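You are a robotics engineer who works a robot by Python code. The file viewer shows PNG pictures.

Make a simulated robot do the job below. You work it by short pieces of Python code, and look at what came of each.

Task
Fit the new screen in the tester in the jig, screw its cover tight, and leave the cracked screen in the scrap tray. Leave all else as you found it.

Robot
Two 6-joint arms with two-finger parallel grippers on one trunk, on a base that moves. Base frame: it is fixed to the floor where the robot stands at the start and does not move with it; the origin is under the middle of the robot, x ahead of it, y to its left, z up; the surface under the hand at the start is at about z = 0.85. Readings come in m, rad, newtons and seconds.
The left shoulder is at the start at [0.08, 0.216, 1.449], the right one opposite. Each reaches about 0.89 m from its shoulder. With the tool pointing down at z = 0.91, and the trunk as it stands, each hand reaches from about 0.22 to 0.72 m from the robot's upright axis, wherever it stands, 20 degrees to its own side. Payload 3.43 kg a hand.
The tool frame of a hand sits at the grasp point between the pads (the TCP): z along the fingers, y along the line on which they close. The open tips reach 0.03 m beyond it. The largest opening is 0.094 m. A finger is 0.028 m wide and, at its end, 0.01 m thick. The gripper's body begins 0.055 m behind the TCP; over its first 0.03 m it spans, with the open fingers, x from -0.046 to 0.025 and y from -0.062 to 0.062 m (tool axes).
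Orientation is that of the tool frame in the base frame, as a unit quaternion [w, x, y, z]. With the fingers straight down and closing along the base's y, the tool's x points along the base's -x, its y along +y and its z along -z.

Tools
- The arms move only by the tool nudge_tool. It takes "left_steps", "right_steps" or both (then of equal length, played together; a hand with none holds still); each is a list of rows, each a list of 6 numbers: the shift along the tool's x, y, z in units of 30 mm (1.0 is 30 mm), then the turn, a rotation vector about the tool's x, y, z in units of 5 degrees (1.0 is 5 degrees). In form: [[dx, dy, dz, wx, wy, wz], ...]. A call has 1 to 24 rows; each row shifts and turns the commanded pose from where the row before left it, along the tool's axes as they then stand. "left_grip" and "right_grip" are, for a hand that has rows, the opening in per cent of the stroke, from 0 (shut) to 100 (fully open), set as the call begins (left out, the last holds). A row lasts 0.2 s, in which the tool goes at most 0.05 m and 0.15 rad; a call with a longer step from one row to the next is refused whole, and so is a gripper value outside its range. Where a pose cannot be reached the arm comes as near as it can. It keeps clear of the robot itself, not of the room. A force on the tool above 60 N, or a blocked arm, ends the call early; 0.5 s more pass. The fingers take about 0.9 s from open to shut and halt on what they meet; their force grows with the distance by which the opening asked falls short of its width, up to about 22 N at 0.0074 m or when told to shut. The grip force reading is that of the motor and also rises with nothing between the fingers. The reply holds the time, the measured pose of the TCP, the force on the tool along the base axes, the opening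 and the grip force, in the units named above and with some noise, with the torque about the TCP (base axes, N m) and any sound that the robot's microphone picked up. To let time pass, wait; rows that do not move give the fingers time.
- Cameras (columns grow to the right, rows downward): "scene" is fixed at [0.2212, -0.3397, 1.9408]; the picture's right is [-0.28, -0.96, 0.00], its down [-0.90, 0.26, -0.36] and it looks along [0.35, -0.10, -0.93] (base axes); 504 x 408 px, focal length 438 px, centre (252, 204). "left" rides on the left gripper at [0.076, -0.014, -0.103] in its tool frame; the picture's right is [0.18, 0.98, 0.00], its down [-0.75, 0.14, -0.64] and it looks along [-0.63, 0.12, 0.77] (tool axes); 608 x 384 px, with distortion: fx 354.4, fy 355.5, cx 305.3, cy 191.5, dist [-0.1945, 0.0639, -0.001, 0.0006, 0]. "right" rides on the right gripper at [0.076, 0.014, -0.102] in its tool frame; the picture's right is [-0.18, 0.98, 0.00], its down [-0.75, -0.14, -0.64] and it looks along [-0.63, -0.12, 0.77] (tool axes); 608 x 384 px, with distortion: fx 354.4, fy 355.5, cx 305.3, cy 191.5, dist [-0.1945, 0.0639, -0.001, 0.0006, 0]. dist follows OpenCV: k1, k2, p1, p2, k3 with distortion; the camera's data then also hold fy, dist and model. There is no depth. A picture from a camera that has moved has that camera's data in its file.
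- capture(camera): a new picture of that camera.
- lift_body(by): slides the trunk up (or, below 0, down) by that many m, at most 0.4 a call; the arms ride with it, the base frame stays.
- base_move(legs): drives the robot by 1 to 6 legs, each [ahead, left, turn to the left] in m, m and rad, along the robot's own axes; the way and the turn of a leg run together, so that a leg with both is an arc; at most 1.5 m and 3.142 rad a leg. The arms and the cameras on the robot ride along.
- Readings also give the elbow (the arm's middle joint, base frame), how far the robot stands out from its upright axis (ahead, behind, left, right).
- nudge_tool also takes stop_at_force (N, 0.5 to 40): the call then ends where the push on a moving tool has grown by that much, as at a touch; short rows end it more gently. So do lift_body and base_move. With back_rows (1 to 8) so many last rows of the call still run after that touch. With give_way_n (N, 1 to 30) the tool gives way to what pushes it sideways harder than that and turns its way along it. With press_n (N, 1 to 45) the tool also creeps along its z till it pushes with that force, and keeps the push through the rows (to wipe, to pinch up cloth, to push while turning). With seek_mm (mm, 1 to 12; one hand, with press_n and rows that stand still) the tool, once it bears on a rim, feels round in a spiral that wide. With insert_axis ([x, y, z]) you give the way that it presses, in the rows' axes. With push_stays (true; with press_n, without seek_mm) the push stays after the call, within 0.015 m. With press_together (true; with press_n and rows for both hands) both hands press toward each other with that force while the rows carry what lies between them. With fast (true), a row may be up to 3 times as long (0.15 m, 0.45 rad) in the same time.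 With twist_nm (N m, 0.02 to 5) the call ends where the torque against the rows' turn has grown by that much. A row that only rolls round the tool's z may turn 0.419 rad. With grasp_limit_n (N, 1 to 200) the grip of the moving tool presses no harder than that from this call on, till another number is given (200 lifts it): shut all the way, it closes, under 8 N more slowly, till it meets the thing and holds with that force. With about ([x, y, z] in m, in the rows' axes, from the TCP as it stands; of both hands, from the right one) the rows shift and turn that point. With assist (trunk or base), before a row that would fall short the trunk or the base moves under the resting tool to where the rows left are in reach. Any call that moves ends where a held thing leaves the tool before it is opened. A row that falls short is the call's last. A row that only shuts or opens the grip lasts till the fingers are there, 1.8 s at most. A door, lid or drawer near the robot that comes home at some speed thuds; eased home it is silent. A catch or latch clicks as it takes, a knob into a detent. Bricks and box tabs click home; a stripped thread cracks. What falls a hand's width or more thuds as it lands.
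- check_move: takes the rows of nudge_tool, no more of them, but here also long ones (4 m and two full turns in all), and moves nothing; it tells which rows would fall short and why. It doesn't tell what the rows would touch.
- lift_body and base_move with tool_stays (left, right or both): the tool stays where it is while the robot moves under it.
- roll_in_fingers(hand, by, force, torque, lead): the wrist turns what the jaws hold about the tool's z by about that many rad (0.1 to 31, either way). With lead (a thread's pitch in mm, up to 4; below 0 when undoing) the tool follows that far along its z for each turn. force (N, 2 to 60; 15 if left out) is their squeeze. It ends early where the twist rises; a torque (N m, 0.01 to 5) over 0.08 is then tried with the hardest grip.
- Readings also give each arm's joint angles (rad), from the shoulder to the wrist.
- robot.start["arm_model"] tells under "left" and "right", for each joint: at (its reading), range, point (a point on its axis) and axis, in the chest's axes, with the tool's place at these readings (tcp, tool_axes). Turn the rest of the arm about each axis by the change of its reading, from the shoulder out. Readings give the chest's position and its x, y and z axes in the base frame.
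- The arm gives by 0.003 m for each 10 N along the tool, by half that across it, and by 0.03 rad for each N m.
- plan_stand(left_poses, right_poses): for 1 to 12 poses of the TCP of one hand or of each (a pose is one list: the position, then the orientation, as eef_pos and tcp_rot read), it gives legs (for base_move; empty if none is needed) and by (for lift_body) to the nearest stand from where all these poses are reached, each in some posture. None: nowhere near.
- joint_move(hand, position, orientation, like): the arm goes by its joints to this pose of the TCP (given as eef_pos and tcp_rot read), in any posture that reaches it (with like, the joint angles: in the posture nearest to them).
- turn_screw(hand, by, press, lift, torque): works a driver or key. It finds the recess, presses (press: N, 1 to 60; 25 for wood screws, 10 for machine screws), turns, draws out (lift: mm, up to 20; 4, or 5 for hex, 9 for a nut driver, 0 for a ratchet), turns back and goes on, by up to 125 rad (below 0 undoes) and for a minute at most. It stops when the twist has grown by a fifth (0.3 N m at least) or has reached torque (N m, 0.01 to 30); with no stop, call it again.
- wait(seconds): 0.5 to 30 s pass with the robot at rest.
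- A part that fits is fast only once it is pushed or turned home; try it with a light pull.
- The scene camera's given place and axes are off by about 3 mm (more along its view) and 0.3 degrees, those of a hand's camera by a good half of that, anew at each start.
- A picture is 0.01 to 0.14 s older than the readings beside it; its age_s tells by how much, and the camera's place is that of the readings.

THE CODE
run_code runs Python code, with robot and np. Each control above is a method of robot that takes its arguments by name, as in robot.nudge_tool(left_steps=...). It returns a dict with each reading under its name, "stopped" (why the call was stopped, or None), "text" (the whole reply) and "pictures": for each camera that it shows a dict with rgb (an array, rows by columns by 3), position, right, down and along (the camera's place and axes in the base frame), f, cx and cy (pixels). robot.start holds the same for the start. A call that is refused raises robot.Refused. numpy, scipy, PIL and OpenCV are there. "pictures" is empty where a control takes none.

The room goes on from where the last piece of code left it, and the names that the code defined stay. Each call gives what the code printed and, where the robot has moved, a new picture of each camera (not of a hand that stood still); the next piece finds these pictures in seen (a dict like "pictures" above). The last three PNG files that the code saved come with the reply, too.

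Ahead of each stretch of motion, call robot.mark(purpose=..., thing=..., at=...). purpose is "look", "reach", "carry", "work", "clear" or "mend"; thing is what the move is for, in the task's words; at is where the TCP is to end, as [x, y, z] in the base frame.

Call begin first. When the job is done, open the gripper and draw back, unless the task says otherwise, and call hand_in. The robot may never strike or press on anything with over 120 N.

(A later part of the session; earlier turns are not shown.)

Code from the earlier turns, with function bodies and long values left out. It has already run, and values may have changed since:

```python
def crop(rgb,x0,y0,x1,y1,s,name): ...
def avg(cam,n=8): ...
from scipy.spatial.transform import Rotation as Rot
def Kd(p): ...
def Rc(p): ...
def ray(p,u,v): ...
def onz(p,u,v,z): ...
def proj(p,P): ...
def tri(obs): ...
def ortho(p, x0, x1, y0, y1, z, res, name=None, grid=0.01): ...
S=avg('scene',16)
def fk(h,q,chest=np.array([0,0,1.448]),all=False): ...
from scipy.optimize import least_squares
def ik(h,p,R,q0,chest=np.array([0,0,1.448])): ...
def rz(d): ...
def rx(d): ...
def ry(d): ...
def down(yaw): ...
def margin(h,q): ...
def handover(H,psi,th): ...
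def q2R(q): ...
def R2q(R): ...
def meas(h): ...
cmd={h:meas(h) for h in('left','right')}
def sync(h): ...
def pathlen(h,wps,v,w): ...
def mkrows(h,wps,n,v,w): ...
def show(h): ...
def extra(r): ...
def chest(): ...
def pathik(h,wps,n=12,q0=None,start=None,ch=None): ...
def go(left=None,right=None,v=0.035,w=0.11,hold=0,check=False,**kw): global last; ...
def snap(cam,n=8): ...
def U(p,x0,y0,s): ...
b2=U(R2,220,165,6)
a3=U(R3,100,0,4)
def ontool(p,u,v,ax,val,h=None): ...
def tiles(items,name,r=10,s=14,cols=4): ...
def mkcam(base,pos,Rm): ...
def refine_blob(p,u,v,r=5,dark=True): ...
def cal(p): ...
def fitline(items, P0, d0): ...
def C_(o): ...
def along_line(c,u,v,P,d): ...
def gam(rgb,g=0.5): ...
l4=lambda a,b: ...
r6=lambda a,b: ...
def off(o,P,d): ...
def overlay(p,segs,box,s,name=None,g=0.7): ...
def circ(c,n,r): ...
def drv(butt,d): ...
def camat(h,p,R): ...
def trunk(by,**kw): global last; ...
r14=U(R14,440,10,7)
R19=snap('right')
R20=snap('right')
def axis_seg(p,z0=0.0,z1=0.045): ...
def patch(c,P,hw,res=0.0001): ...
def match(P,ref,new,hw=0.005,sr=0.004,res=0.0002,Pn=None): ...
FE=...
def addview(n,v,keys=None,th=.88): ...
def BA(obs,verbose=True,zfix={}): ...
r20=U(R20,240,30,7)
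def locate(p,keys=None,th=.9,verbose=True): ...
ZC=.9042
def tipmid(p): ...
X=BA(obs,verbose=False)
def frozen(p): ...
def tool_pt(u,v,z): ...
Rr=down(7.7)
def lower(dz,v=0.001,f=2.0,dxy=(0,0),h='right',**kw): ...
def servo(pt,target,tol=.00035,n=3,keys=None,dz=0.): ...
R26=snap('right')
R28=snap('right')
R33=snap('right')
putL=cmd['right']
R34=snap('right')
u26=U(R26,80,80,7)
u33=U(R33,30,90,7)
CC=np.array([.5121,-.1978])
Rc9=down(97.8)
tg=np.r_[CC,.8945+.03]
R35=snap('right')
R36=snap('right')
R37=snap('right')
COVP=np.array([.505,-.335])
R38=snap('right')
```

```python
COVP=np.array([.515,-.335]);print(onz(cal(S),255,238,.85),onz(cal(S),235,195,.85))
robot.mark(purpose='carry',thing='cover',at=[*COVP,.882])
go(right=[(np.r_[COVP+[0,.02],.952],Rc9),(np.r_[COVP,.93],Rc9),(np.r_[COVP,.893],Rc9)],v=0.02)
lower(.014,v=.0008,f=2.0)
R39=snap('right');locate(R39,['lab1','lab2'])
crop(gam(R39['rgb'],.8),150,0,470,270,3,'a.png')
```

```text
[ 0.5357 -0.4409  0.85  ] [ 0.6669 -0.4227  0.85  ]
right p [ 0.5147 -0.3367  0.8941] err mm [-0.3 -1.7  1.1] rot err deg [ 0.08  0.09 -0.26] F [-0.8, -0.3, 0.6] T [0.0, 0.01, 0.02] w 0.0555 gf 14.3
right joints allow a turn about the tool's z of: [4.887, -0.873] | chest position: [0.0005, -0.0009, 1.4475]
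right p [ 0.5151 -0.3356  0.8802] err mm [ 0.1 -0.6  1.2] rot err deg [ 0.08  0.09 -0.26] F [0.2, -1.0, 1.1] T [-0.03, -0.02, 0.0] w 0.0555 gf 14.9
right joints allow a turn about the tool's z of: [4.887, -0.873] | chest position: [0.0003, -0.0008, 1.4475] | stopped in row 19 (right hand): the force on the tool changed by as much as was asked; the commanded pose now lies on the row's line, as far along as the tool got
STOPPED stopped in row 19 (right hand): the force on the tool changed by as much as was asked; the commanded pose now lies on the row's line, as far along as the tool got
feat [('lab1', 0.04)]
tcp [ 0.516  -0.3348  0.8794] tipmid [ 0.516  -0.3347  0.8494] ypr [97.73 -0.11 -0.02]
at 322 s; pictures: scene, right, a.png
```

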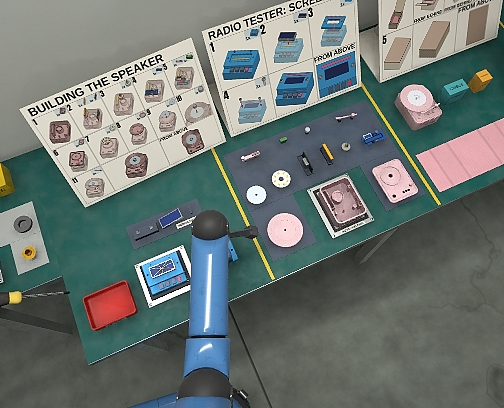

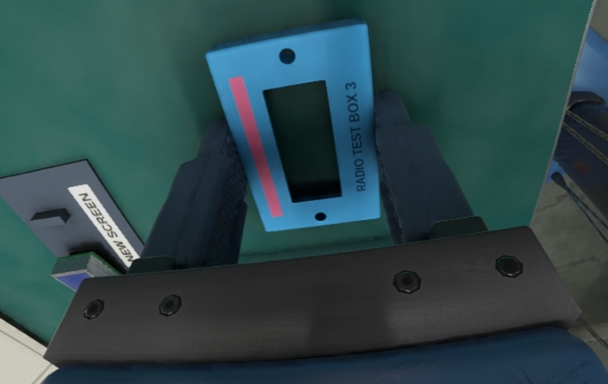

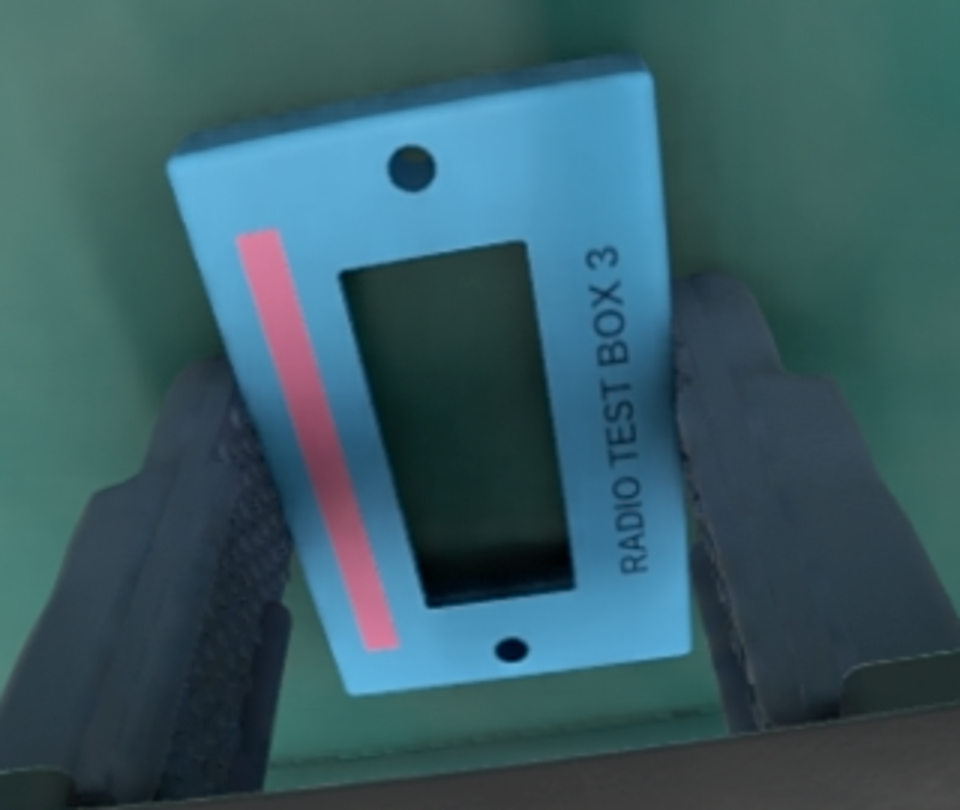

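```python
cmd['right']=(np.r_[COVP,.8797],Rc9);covPut=cmd['right']
robot.mark(purpose='clear',thing='cover',at=[*COVP,.93])
go(right=[cmd['right']],right_grip=75)
R40=snap('right')
tg=np.r_[CC,.894+.03]
robot.mark(purpose='reach',thing='cracked screen',at=tg.tolist())
go(right=[(np.r_[COVP,.925],Rc9),([.514,-.31,.955],Rc9),(tg+[0,-.01,.032],Rc9),(tg+[0,0,.027],Rc9)],v=0.025)
R41=snap('right');locate(R41,['crk'])
crop(gam(R41['rgb'],.8),190,0,440,220,5,'a.png');ortho(cal(R41),.46,.56,-.26,-.14,.9012,.0001,'b.png',.01);
```

```text
right p [ 0.5154 -0.3355  0.8799] err mm [ 0.4 -0.5  0.2] rot err deg [ 0.08  0.09 -0.26] F [0.2, -0.4, 1.0] T [0.04, 0.04, 0.0] w 0.0703 gf 0.1
right joints allow a turn about the tool's z of: [4.887, -0.873] | chest position: [0.0005, -0.0007, 1.4475]
right p [ 0.512  -0.2007  0.9519] err mm [-0.1 -2.9  0.9] rot err deg [ 0.08  0.09 -0.26] F [-0.1, 0.8, 0.1] T [0.02, 0.02, 0.02] w 0.0703 gf 0.0
right joints allow a turn about the tool's z of: [4.538, -1.222] | chest position: [0.0004, -0.001, 1.4475]
feat [('crk', 0.06)]
tcp [ 0.5121 -0.1991  0.9514] tipmid [ 0.5121 -0.199   0.9214] ypr [97.65 -0.11 -0.07]
at 325 s; pictures: scene, right, a.png, b.png
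```

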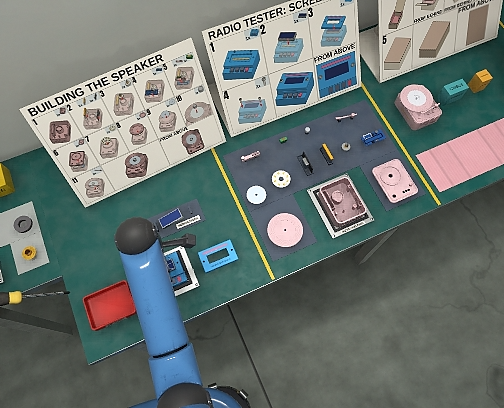

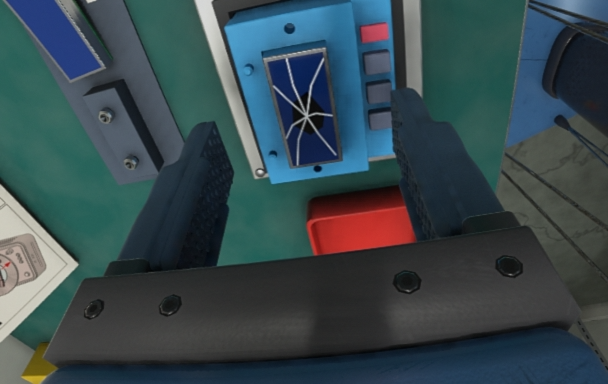

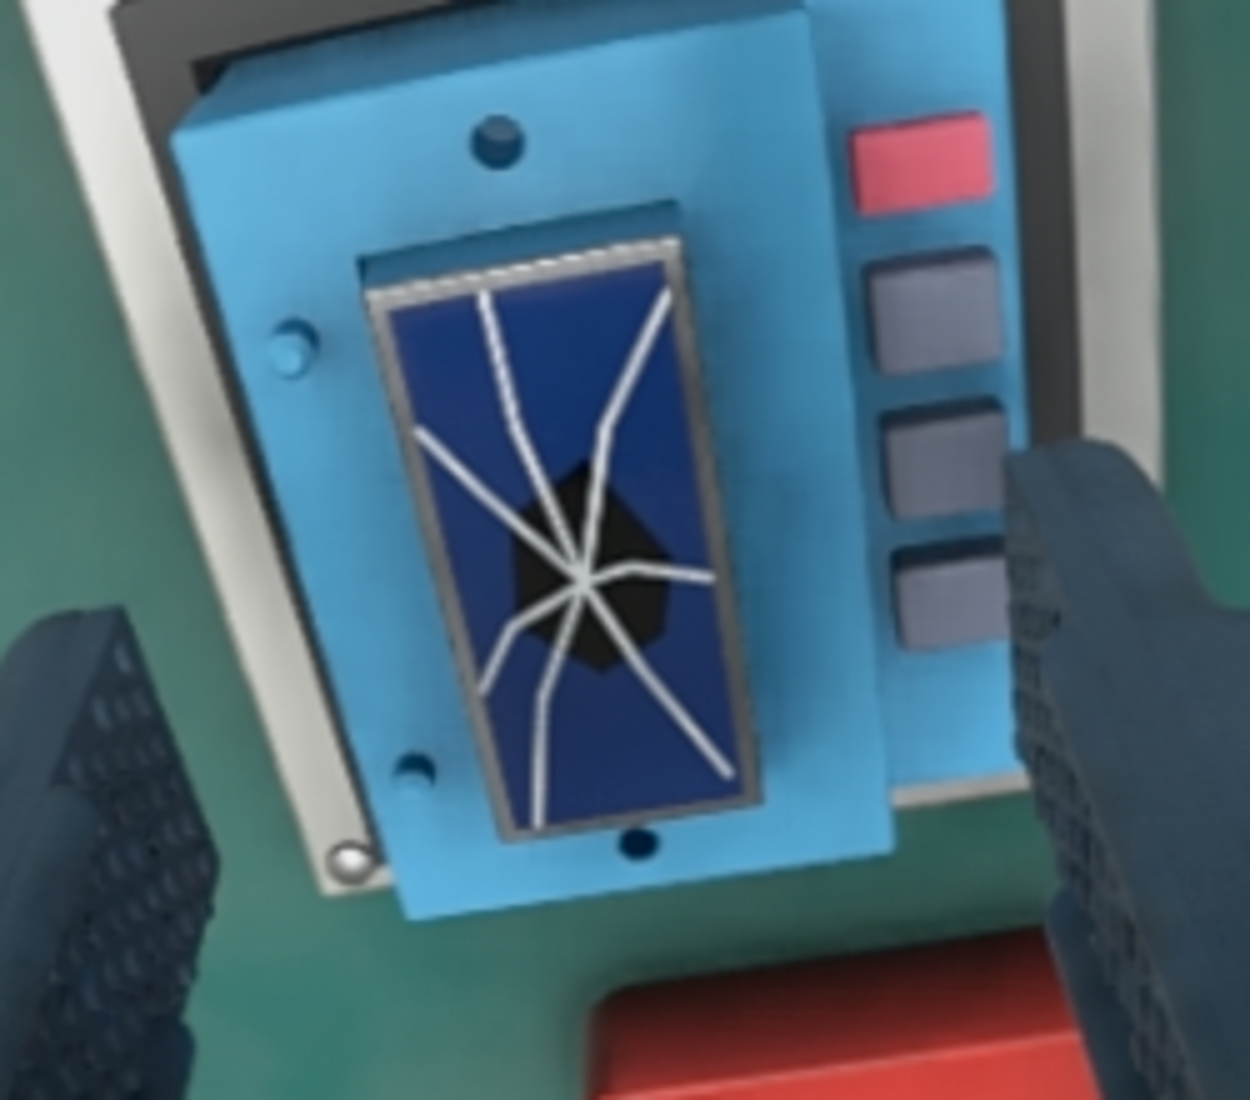

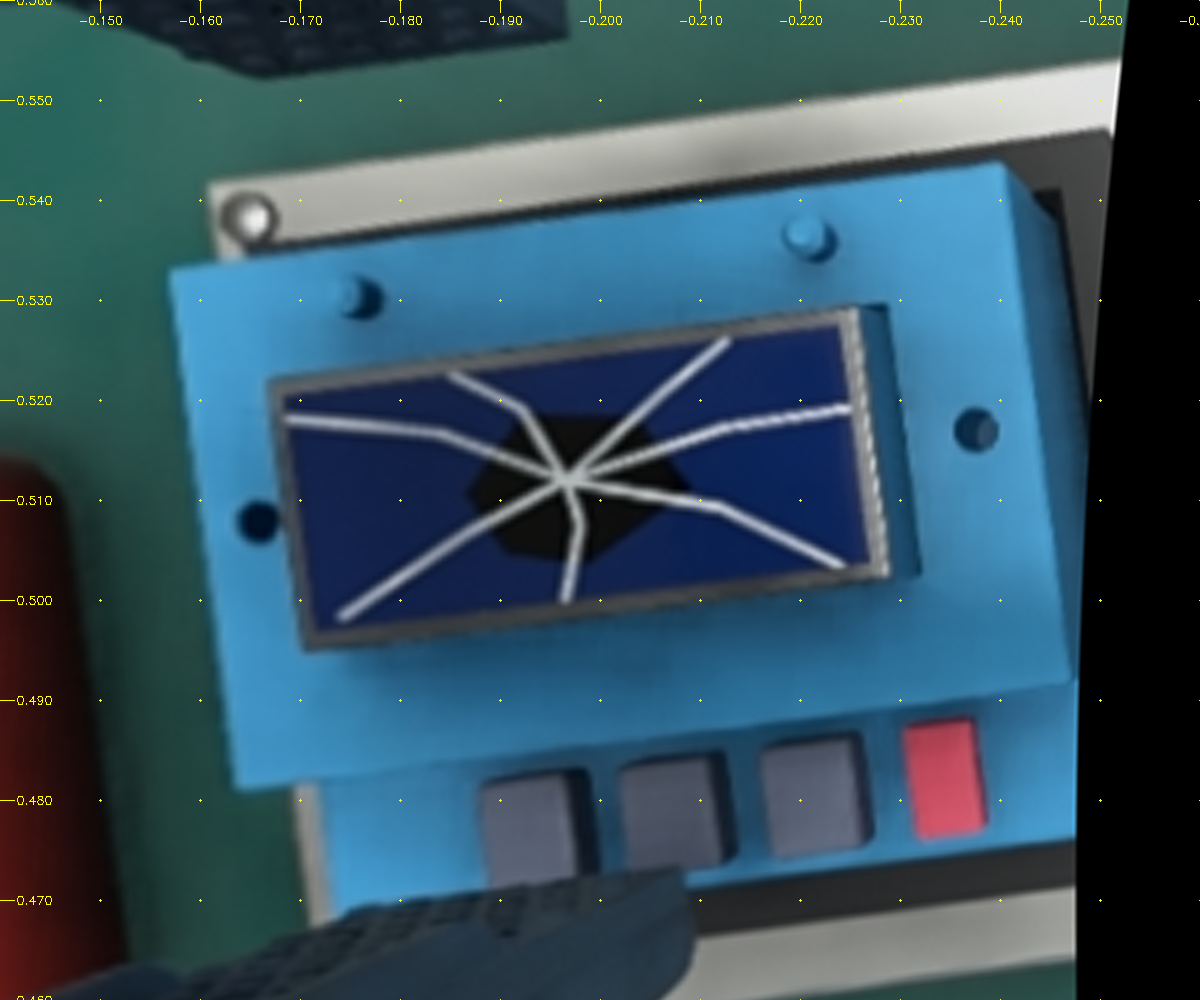

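```python
def pnp(p,M,sig=.3):
    p.pop('ba',None);c0=cal(p)
    def cam(x): return mkcam(c0,c0['position']+x[:3],Rot.from_rotvec(x[3:]).as_matrix()@Rc(c0))
    PP=np.array([m[0] for m in M]);UV=np.array([m[1][1:] for m in M])
    s=least_squares(lambda x:np.r_[((proj(cam(x),PP)-UV)/sig).ravel(),x[:3]/.0007,x[3:]/.0018],np.zeros(6),x_scale=1e-3,loss='soft_l1',f_scale=1.5)
    c=cam(s.x);p['ba']=(c['position'],Rc(c));p['tcp']=axis_seg(p)[:2];print(np.round(proj(c,PP)-UV,1).tolist(),p['tcp'][0])
u41=U(R41,190,0,5)
NS=dict(NR=np.array([.6389,-.2713,.8719]),NL=np.array([.6273,-.2174,.8628]),FR=np.array([.6623,-.266,.872]),FL=np.array([.6506,-.2122,.863]))
pnp(R41,[(X['plateFL'],u41(322,897)),(X['crack'],u41(584,583)),(X['matFL'],(R41,119,184.5))])
c41=cal(R41);ZB=.8925
bR=onz(c41,*refine_blob(*u41(497,141),r=8)[1:],ZB);bL=onz(c41,*u41(638,843)[1:],ZB);print(bR,bL,np.linalg.norm(bR-bL),(bR+bL)/2)
gl=[onz(c41,*u41(*uv)[1:],.9010) for uv in[(386,311),(664,259),(742,793),(515,830)]];print(gl,np.mean(gl,0),np.linalg.norm(gl[0]-gl[3]),np.linalg.norm(gl[0]-gl[1]))
print(tri([C_(u41(922,163)),C_((R20,315,19.5)),C_(a3(72,152))]))
go(right=[(tg+[0,.0005,-.0003],Rc9)],v=0.007,right_grip=45)
R42=snap('right');locate(R42,['crk'])
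go(right=[cmd['right']],right_grip=0,grasp_limit_n=200)
R43=snap('right');locate(R43,['crk']);scrGrip=cmd['right']
crop(gam(R43['rgb'],.8),190,20,440,240,4,'a.png')
```

```text
[[0.1, -0.7], [-0.2, 0.3], [0.1, 0.1]] [ 0.5122 -0.1989  0.9505]
[ 0.5176 -0.2354  0.8925] [ 0.5079 -0.1602  0.8925] 0.07580016204554878 [ 0.5127 -0.1978  0.8925]
[array([ 0.5276, -0.2239,  0.901 ]), array([ 0.5038, -0.2272,  0.901 ]), array([ 0.4971, -0.1722,  0.901 ]), array([ 0.5205, -0.1687,  0.901 ])] [ 0.5123 -0.198   0.901 ] 0.05567077641269784 0.024052616399817574
(array([ 0.4794, -0.2301,  0.8846]), [array([0.2, 0.1]), array([-0.2, -0.2]), array([0.2, 0.3])])
right p [ 0.5117 -0.1991  0.9237] err mm [-0.4 -1.8 -0. ] rot err deg [ 0.15  0.17 -0.1 ] F [-0.3, 0.2, -0.5] T [0.0, -0.03, 0.02] w 0.042 gf 0.0
right joints allow a turn about the tool's z of: [4.538, -1.222] | chest position: [0.0005, -0.0008, 1.4475]
feat [('crk', 0.05)]
tcp [ 0.5129 -0.1976  0.9229] tipmid [ 0.5128 -0.1976  0.8929] ypr [97.73 -0.02  0.17]
right p [ 0.5117 -0.1989  0.9237] err mm [-0.4 -1.6 -0. ] rot err deg [ 0.15  0.17 -0.1 ] F [0.0, -0.4, 1.0] T [0.01, 0.04, 0.0] w 0.0271 gf 21.6
right joints allow a turn about the tool's z of: [4.538, -1.222] | chest position: [0.0002, -0.0007, 1.4475]
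feat [('crk', 0.05)]
tcp [ 0.5124 -0.1976  0.9229] tipmid [ 0.5123 -0.1976  0.8929] ypr [97.73 -0.05  0.14]
at 327 s; pictures: scene, right, a.png
```

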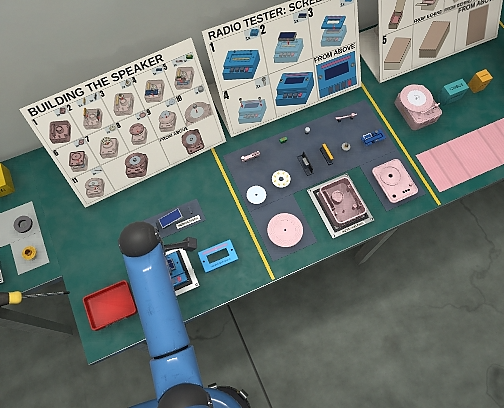

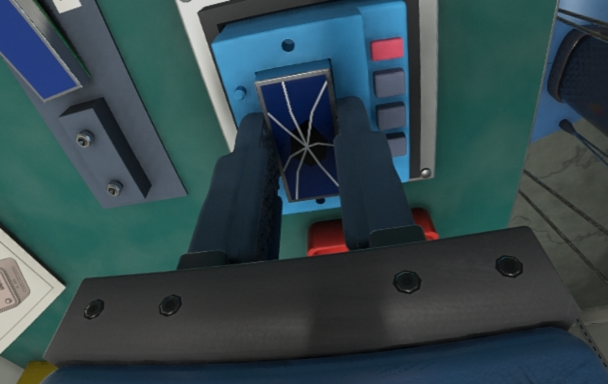

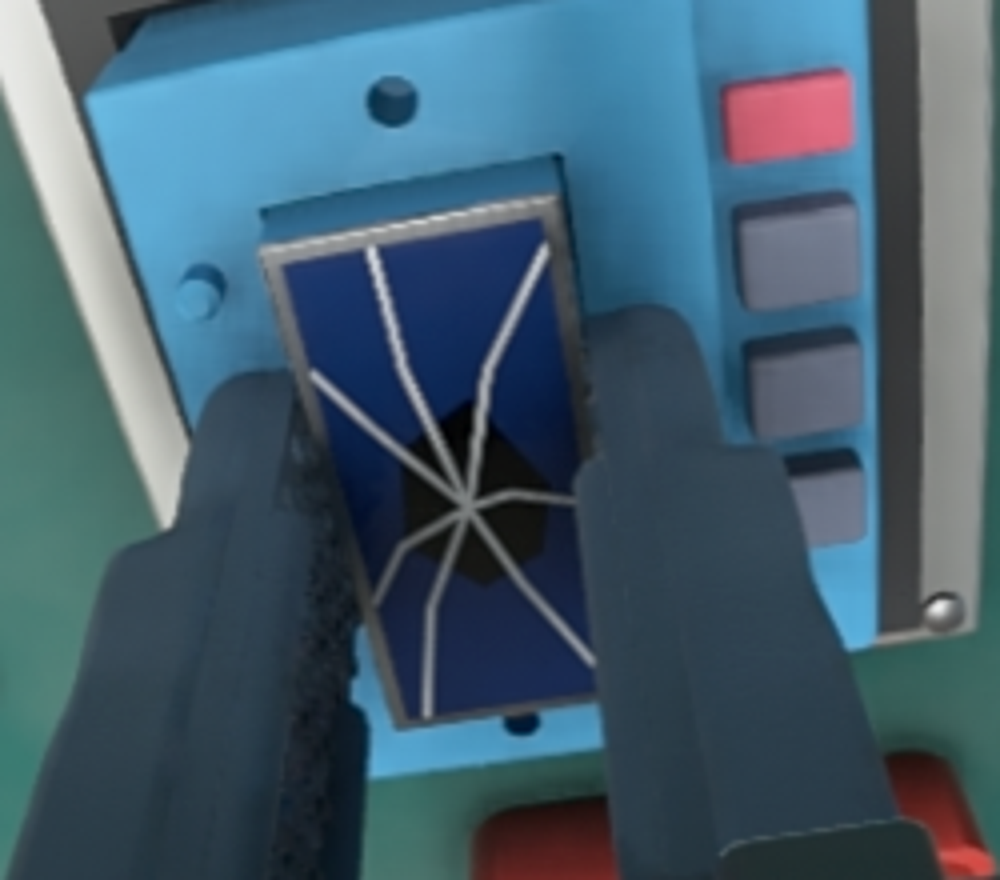

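```python
TR=np.array([.462,-.052])
robot.mark(purpose='carry',thing='cracked screen',at=[*TR,.887])
go(right=[(scrGrip[0]+[0,0,.02],Rc9)],v=0.0015,stop_at_force=20)
R44=snap('right')
crop(gam(R44['rgb'],.8),190,0,440,240,4,'a.png')
ortho(cal(R28),.40,.54,-.13,.03,.875,.0002,'b.png',.02);ortho(cal(S),.40,.54,-.13,.03,.875,.0002,'c.png',.02);
```

```text
right p [ 0.5123 -0.1993  0.9442] err mm [ 0.2 -2.   0.5] rot err deg [ 0.15  0.17 -0.1 ] F [1.0, 0.1, -0.4] T [-0.02, 0.01, -0.03] w 0.0271 gf 22.6
right joints allow a turn about the tool's z of: [4.538, -1.222] | chest position: [0.0005, -0.0007, 1.4475]
at 331 s; pictures: scene, right, a.png, b.png, c.png
```

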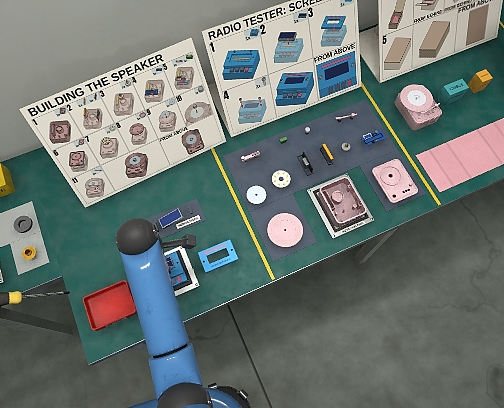

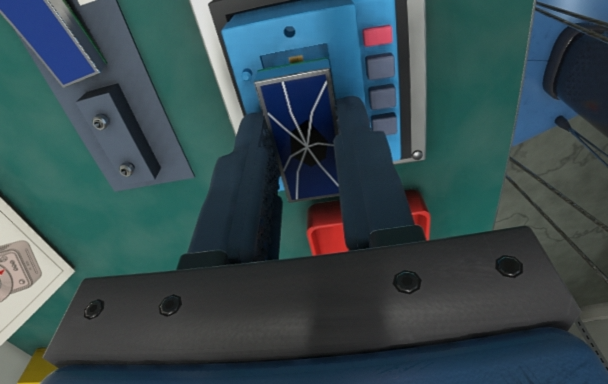

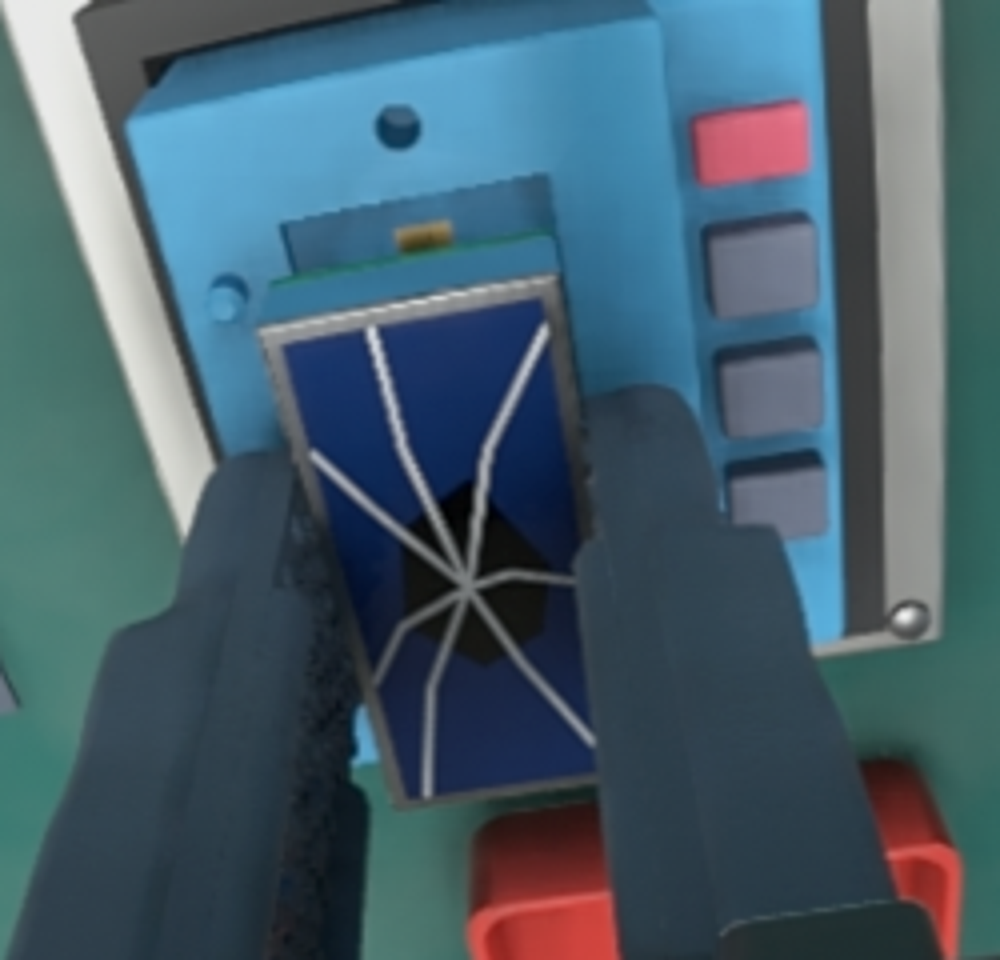

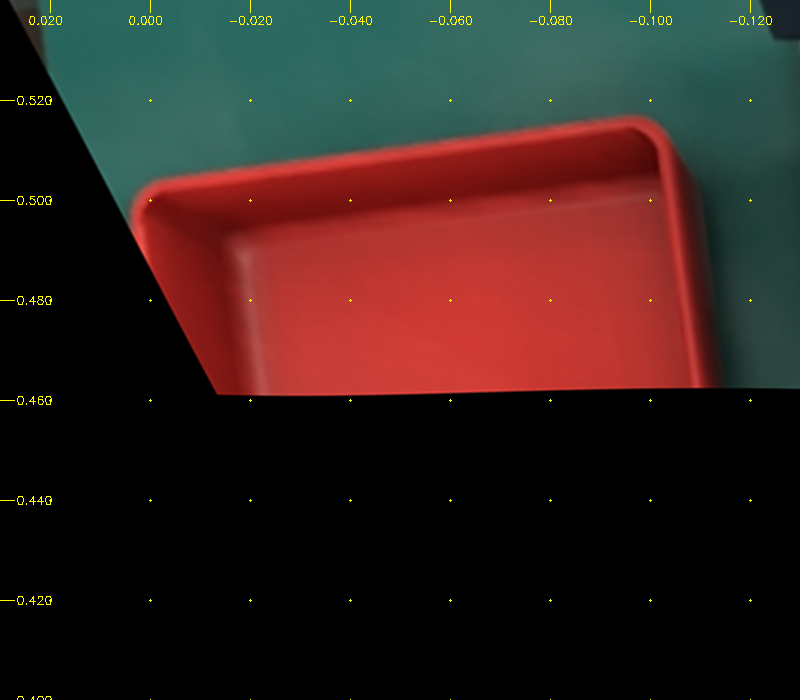

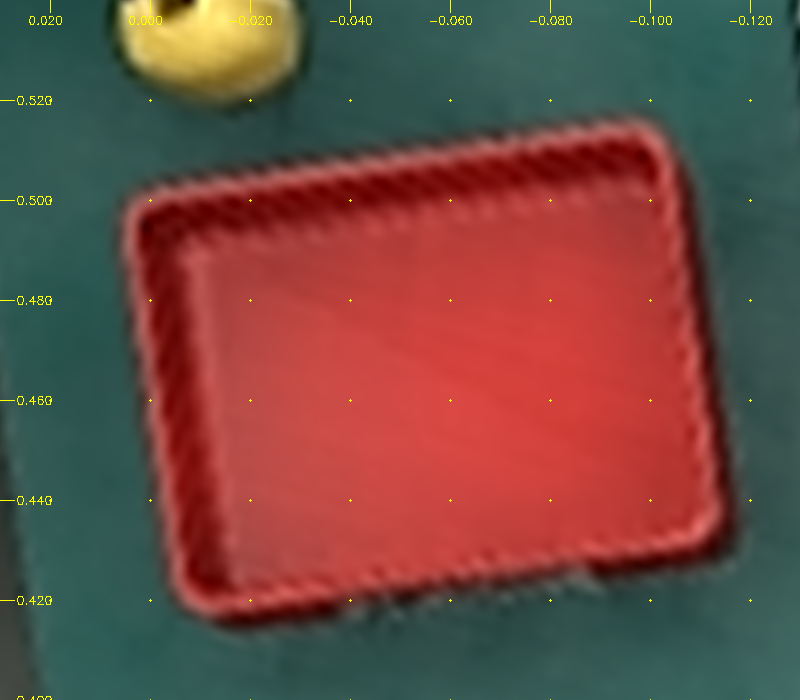

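```python
TR=np.array([.467,-.062])
robot.mark(purpose='carry',thing='cracked screen',at=[*TR,.886])
go(right=[(np.r_[TR+[.005,-.02],.945],Rc9),(np.r_[TR,.925],Rc9),(np.r_[TR,.894],Rc9)],v=0.022)
lower(.013,v=.0009,f=2.0)
R45=snap('right')
```

```text
right p [ 0.4682 -0.0642  0.8942] err mm [ 1.2 -2.2  0.2] rot err deg [ 0.15  0.17 -0.1 ] F [0.3, -0.3, -0.6] T [-0.02, -0.03, -0.01] w 0.0271 gf 22.2
right joints allow a turn about the tool's z of: [4.189, -1.571] | chest position: [0.0005, -0.0007, 1.4475]
right p [ 0.4668 -0.0625  0.8878] err mm [-0.2 -0.5  6.8] rot err deg [ 0.15  0.17 -0.1 ] F [-0.4, -0.8, 0.3] T [0.03, -0.01, 0.05] w 0.0271 gf 22.1
right joints allow a turn about the tool's z of: [4.189, -1.571] | chest position: [0.0004, -0.0007, 1.4475] | stopped in row 9 (right hand): the force on the tool changed by as much as was asked; the commanded pose now lies on the row's line, as far along as the tool got
STOPPED stopped in row 9 (right hand): the force on the tool changed by as much as was asked; the commanded pose now lies on the row's line, as far along as the tool got
at 335 s; pictures: scene, right
```

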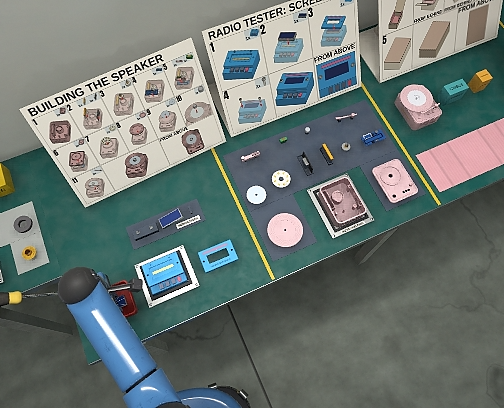

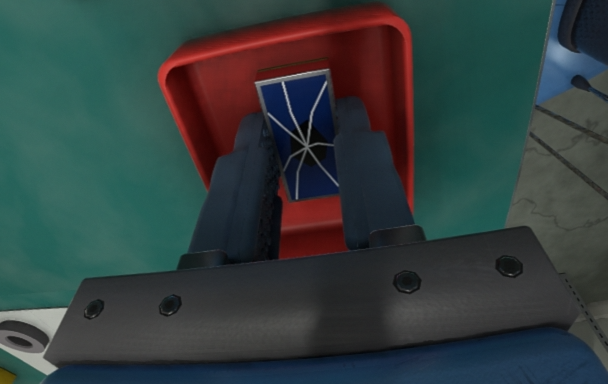

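```python
cmd['right']=(np.r_[TR,.8873],Rc9)
robot.mark(purpose='clear',thing='cracked screen',at=[*TR,.93])
go(right=[cmd['right']],right_grip=43)
R46=snap('right')
nc=np.mean(list(NS.values()),0);ax=(NS['NL']+NS['FL']-NS['NR']-NS['FR']);ax/=np.linalg.norm(ax)
yy=np.cross([0,0,-1.],-ax);yy/=np.linalg.norm(yy);RN=np.stack([-ax,yy,np.cross(-ax,yy)],1);pN=nc-RN[:,2]*.0228;print(pN,RN)
robot.mark(purpose='reach',thing='new screen',at=pN.tolist())
go(right=[(np.r_[TR,.93],Rc9),([.475,-.09,.955],Rc9),([.535,-.20,.955],down(99))],v=0.028)
R47=snap('right')
go(right=[([.60,-.225,.95],RN),(pN-RN[:,2]*.04,RN),(pN-RN[:,2]*.025,RN)],v=0.025)
R48=snap('right');locate(R48,['lab1','lab2'])
def rect(c,R,a,b): return np.array([c+R[:,0]*a*i+R[:,1]*b*j for i,j in[(1,1),(0,1),(-1,1),(-1,-1),(0,-1),(1,-1),(1,1)]])
crop(gam(R47['rgb'],.8),230,0,460,200,5,'a.png');overlay(R48,[rect(nc,RN,.0279,.012)]+axis_seg(R48)[2],(200,20,420,220),5,'b.png');
```

```text
right p [ 0.4672 -0.0623  0.8886] err mm [ 0.2 -0.3  1.3] rot err deg [ 0.15  0.17 -0.1 ] F [-0.3, -1.1, 0.4] T [0.0, 0.0, 0.04] w 0.0409 gf 0.1
right joints allow a turn about the tool's z of: [4.189, -1.571] | chest position: [0.0004, -0.0007, 1.4475]
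[ 0.644  -0.2381  0.8899] [[ 0.2087 -0.9774  0.0343]
 [-0.9645 -0.2114 -0.1584]
 [ 0.1621 -0.     -0.9868]]
right p [ 0.5355 -0.2009  0.9551] err mm [ 0.5 -0.9  0.1] rot err deg [ 0.07  0.09 -0.08] F [-0.2, -0.2, 1.0] T [0.02, 0.02, 0.01] w 0.0409 gf 0.0
right joints allow a turn about the tool's z of: [4.712, -1.222] | chest position: [0.0006, -0.0008, 1.4475]
right p [ 0.6436 -0.2361  0.9162] err mm [ 0.5 -1.9  1.6] rot err deg [ 0.27 -0.03  0.1 ] F [-0.5, 0.8, -0.4] T [-0.01, 0.02, -0.01] w 0.0409 gf 0.1
right joints allow a turn about the tool's z of: [4.712, -1.222] | chest position: [0.0002, -0.0008, 1.4475]
tcp [ 0.6429 -0.2348  0.9142] tipmid [ 0.6439 -0.2395  0.8846] ypr [102.21   9.22   0.1 ]
at 340 s; pictures: scene, right, a.png, b.png
```

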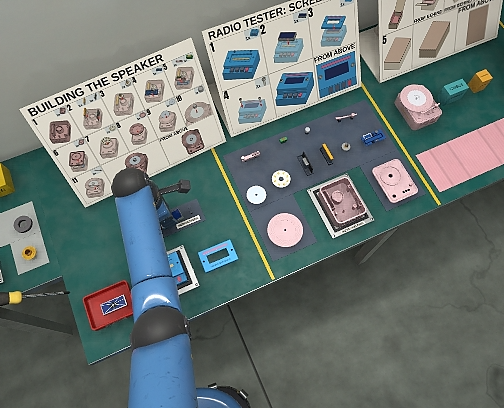

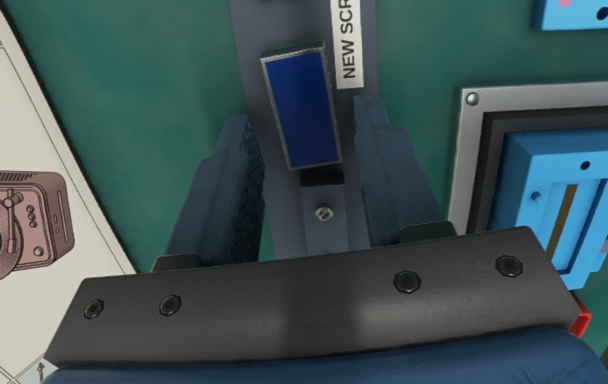

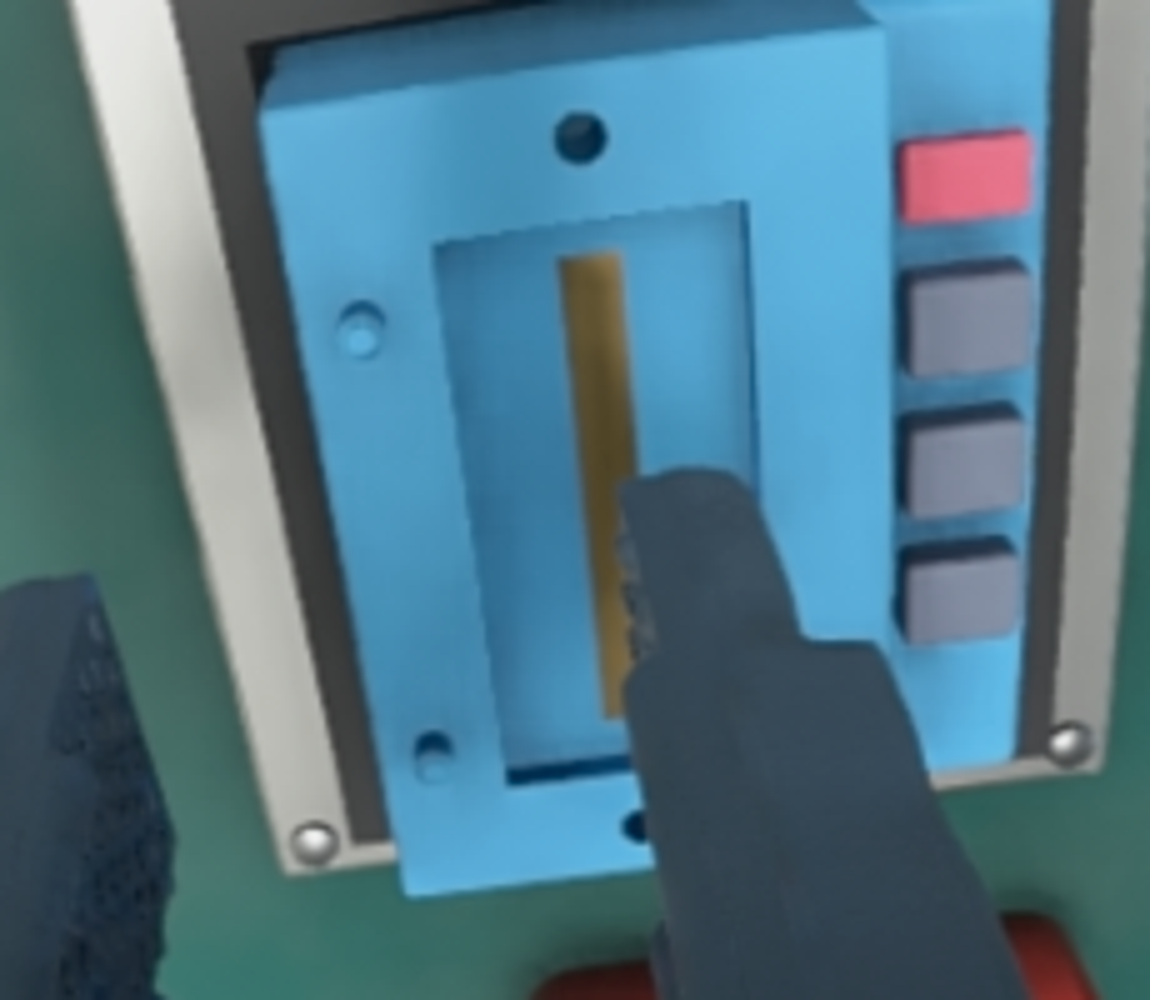

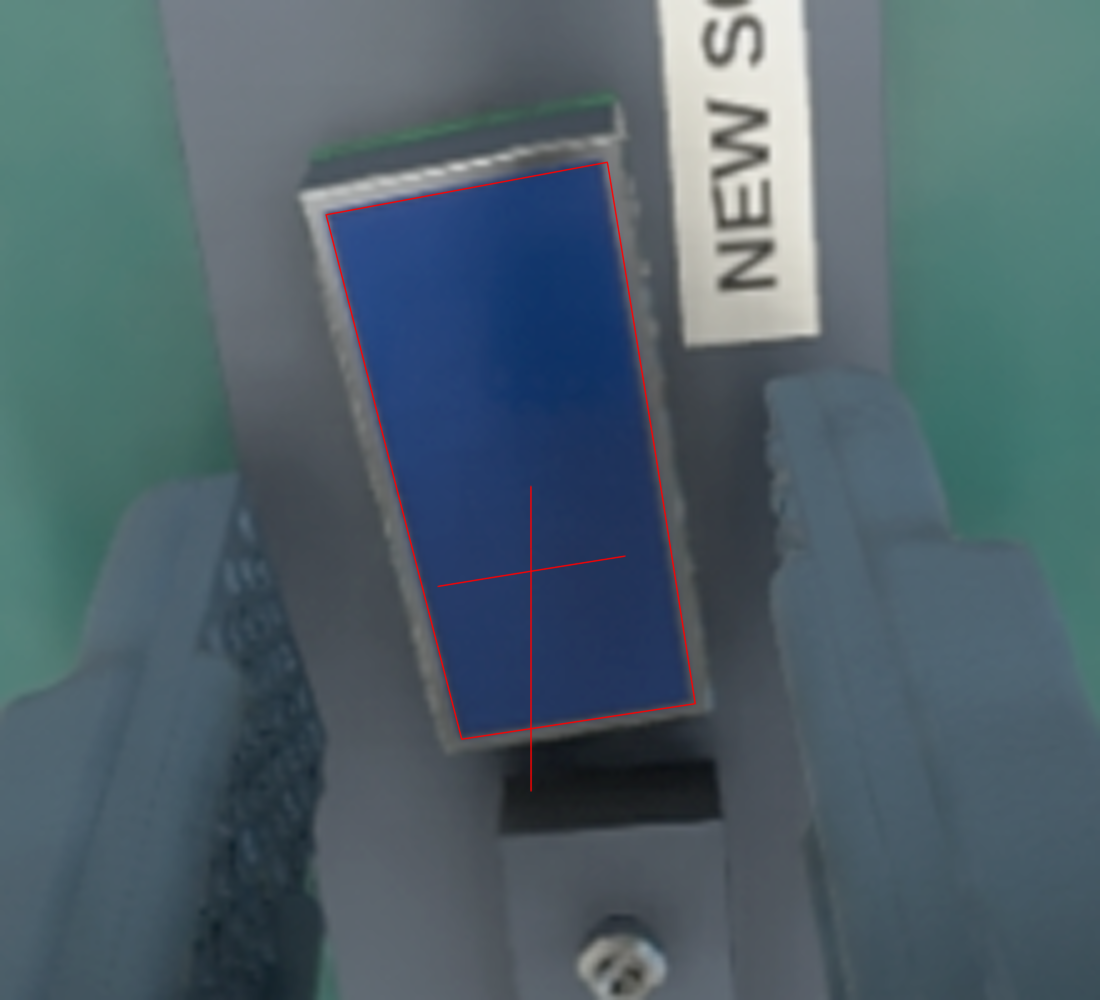

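```python
pN2=pN+[0,.0005,0]
go(right=[(pN2,RN)],v=0.007)
go(right=[cmd['right']],right_grip=0,grasp_limit_n=16)
R49=snap('right')
robot.mark(purpose='carry',thing='new screen',at=[*CC,.924])
go(right=[(pN2+[0,0,.02],RN),([.60,-.225,.945],down(100)),(np.r_[CC+[.005,0],.948],Rc9),(np.r_[CC,.937],Rc9)],v=0.017)
R50=snap('right')
# body features
u47=U(R47,230,0,5)
RB_=np.array([.4794,-.2301,.8846]);RB_=onz(cal(R41),*u41(922,163)[1:],.8846)
FE['bR']=(bR,frozen(R41));FE['red']=(RB_,frozen(R41));FE['btn3']=(onz(cal(R41),*u41(925,620)[1:],.8846),frozen(R41));FE['corFR']=(onz(cal(R41),*u41(185,150)[1:],ZB),frozen(R41));FE['pin']=(onz(cal(R41),*u41(291,352)[1:],ZB+.003),frozen(R41))
BK=['bR','red','btn3','corFR','pin']
locate(R47,BK,th=.85);locate(R50,BK,th=.85)
pk=[onz(cal(R47),*u47(*uv)[1:],ZB) for uv in[(432,244),(748,199),(506,786)]];print(pk,(pk[1]+pk[2])/2,np.linalg.norm(pk[0]-pk[1]),np.linalg.norm(pk[0]-pk[2]),np.degrees(np.arctan2(*(pk[2]-pk[0])[[1,0]])))
a=np.hstack([gam(p['rgb'],.8)[20:230,210:390] for p in (R43,R50)]);crop(a,0,0,a.shape[1],a.shape[0],5,'a.png')
```

```text
right p [ 0.6441 -0.239   0.8895] err mm [ 0.1 -1.4 -0.4] rot err deg [ 0.27 -0.03  0.1 ] F [-0.2, 0.4, 0.1] T [0.01, -0.02, 0.0] w 0.0409 gf 0.0
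right joints allow a turn about the tool's z of: [4.712, -1.222] | chest position: [0.0004, -0.0008, 1.4475]
right p [ 0.6448 -0.2392  0.891 ] err mm [ 0.8 -1.6  1.1] rot err deg [ 0.27 -0.03  0.1 ] F [-1.0, 0.6, 0.4] T [0.05, 0.02, -0.01] w 0.0274 gf 14.7
right joints allow a turn about the tool's z of: [4.712, -1.222] | chest position: [0.0002, -0.0007, 1.4475]
right p [ 0.5129 -0.2003  0.9373] err mm [ 0.8 -2.5  0.3] rot err deg [-0.16 -0.01  0.39] F [-0.7, 0.0, -0.6] T [-0.01, -0.01, 0.01] w 0.0274 gf 13.7
right joints allow a turn about the tool's z of: [4.538, -1.222] | chest position: [0.0006, -0.0008, 1.4475]
feat [('bR', 0.23), ('red', 0.42), ('btn3', 0.43)]
tcp [ 0.5362 -0.2005  0.9554] tipmid [ 0.5362 -0.2005  0.9254] ypr [98.99 -0.09  0.08]
feat [('bR', 0.13), ('red', 0.04), ('corFR', 0.08)]
tcp [ 0.5131 -0.1989  0.9375] tipmid [ 0.5131 -0.199   0.9075] ypr [98.19  0.07  0.11]
[array([ 0.5308, -0.2261,  0.8925]), array([ 0.5021, -0.23  ,  0.8925]), array([ 0.5232, -0.1658,  0.8925])] [ 0.5127 -0.1979  0.8925] 0.02895342652934903 0.06073231924617823 97.11925342538173
at 346 s; pictures: scene, right, a.png
```

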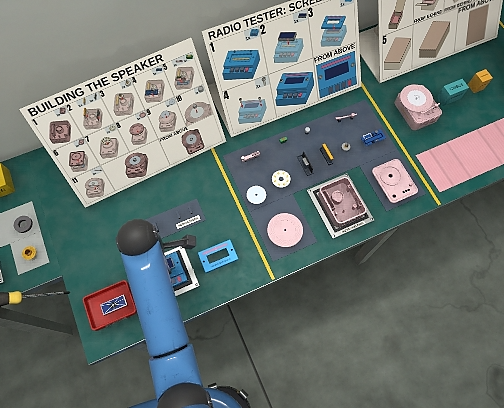

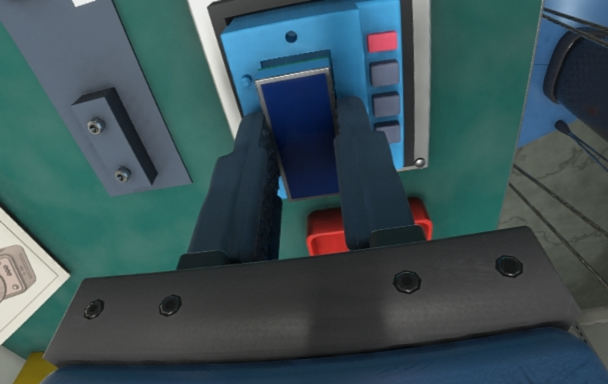

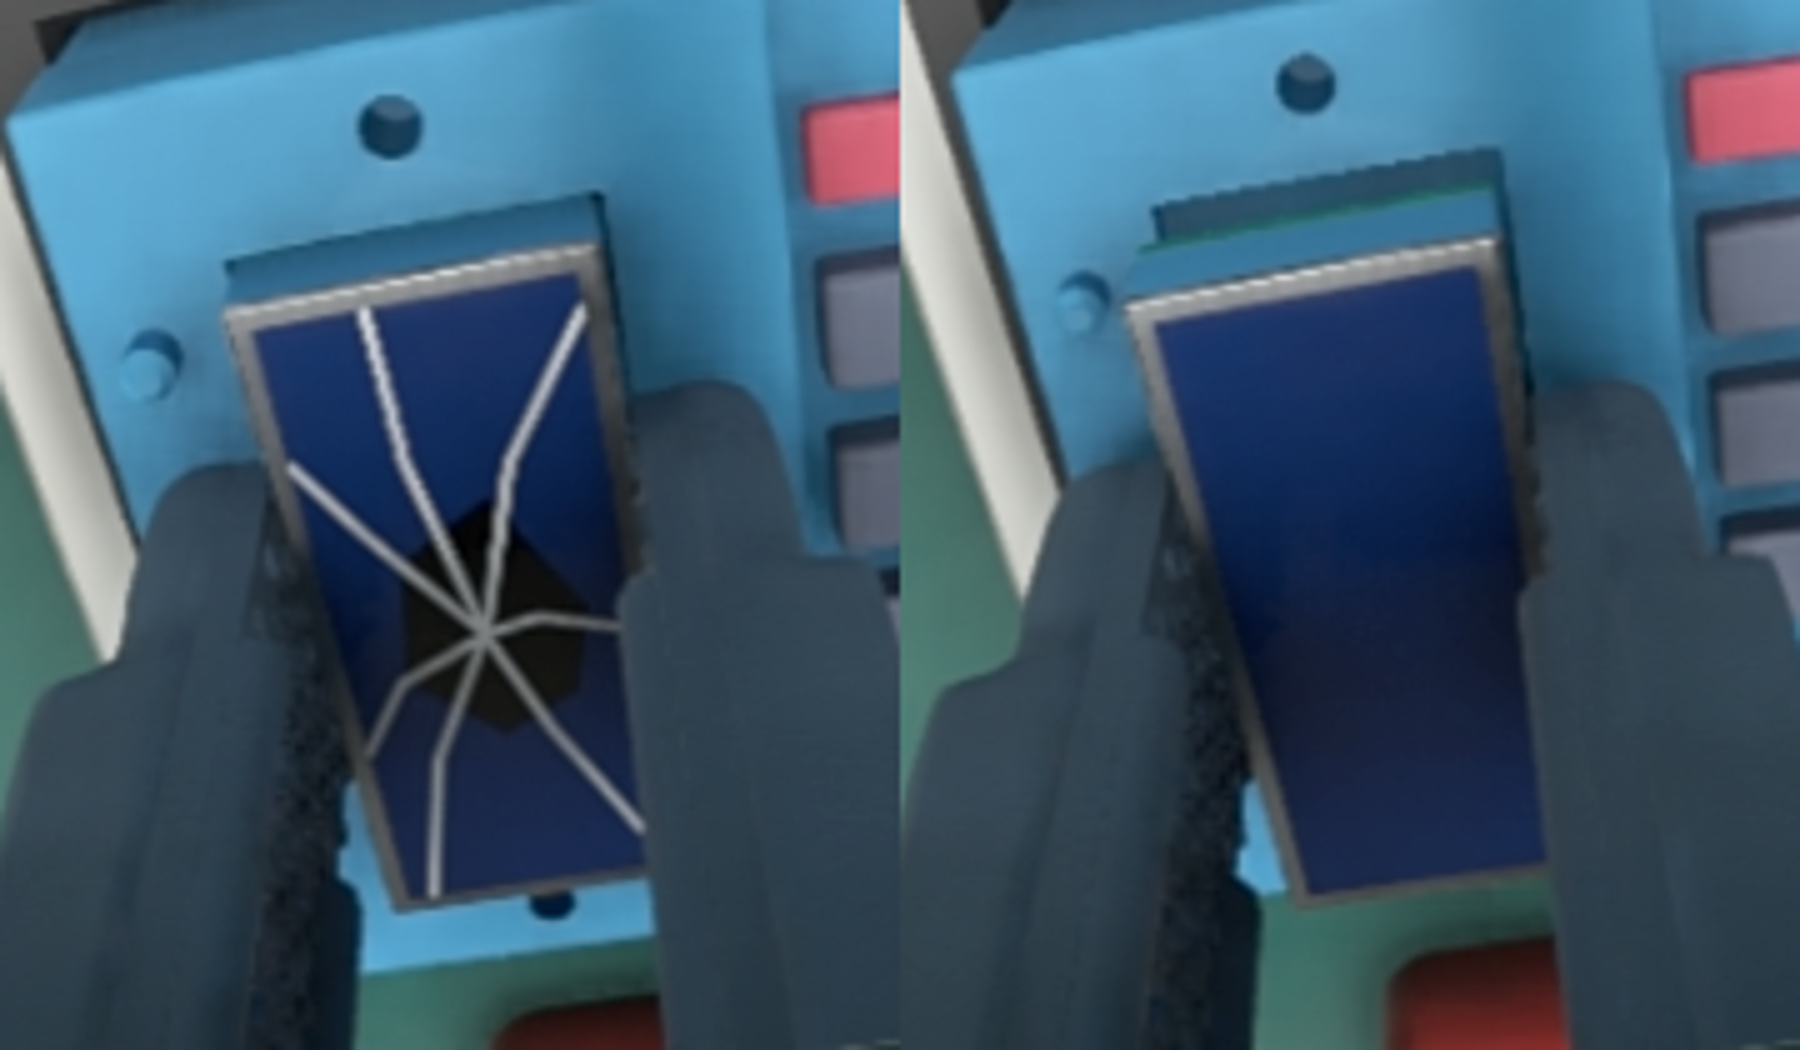

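```python
locate(R43,BK,th=.85)
def fitrect(uvs,loc,x0):
    c=camat('right',[0,0,0],np.eye(3))
    def f(x): return np.r_[(proj(c,x[:3]+np.array(loc)@Rot.from_rotvec(x[3:]).as_matrix().T)-np.array(uvs)).ravel()/.3,x[3]/.005,x[4]/.01]
    s=least_squares(f,np.r_[x0,0,0,0],x_scale=1e-3);print(s.x[:3],np.degrees(s.x[3:]),np.round(s.fun,1));return s.x
f5=lambda a,b:(210+(a%900)/5-.5,20+b/5-.5)
loc=[[.0279,-.012,0],[.0279,.012,0],[-.0279,-.012,0]]
xo=fitrect([f5(253,330),f5(576,271),f5(408,900)],loc,[0,0,.022]);xn=fitrect([f5(1154,323),f5(1478,264),f5(1309,896)],loc,[0,0,.022])
print('old centre',R43['tcp'][0]+R43['tcp'][1]@xo[:3])
PK=np.array([.5126,-.1979]);t,R=R50['tcp'];e=PK-(t+R@xn[:3])[:2];print(e)
Rp=down(97.15)
go(right=[(cmd['right'][0]+[e[0]*.7,e[1]*.7,-.009],Rp)],v=.003)
R51=snap('right');t,R=locate(R51,BK,th=.85);print(PK-(t+R@xn[:3])[:2])
```

```text
feat [('bR', 0.41), ('red', 0.13), ('corFR', 1.28), ('pin', 0.28)]
tcp [ 0.513  -0.1981  0.9236] tipmid [ 0.5129 -0.1981  0.8936] ypr [97.73 -0.04  0.11]
[-0.0007 -0.      0.0232] [ 0.0517 -0.465   0.1221] [-0.6 -0.2  0.4  0.4  0.2 -0.3  0.2 -0.8]
[-0.0002  0.0002  0.0231] [ 0.0464 -0.4801  0.1397] [-0.6 -0.1  0.4  0.3  0.2 -0.3  0.2 -0.8]
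old centre [ 0.5129 -0.1974  0.9004]
[-0.0003  0.0009]
right p [ 0.5132 -0.199   0.9289] err mm [ 1.3 -1.8  0.9] rot err deg [-0.25  0.07  0.07] F [0.6, -0.1, 0.4] T [-0.03, -0.02, 0.01] w 0.0274 gf 13.8
right joints allow a turn about the tool's z of: [4.538, -1.222] | chest position: [0.0004, -0.0006, 1.4475]
feat [('bR', 0.49), ('red', 0.41), ('corFR', 0.89), ('pin', 0.42)]
tcp [ 0.5139 -0.1974  0.9281] tipmid [ 0.5138 -0.1974  0.8981] ypr [97.19  0.1   0.11]
[-0.0011 -0.0006]
at 347 s; pictures: scene, right
```

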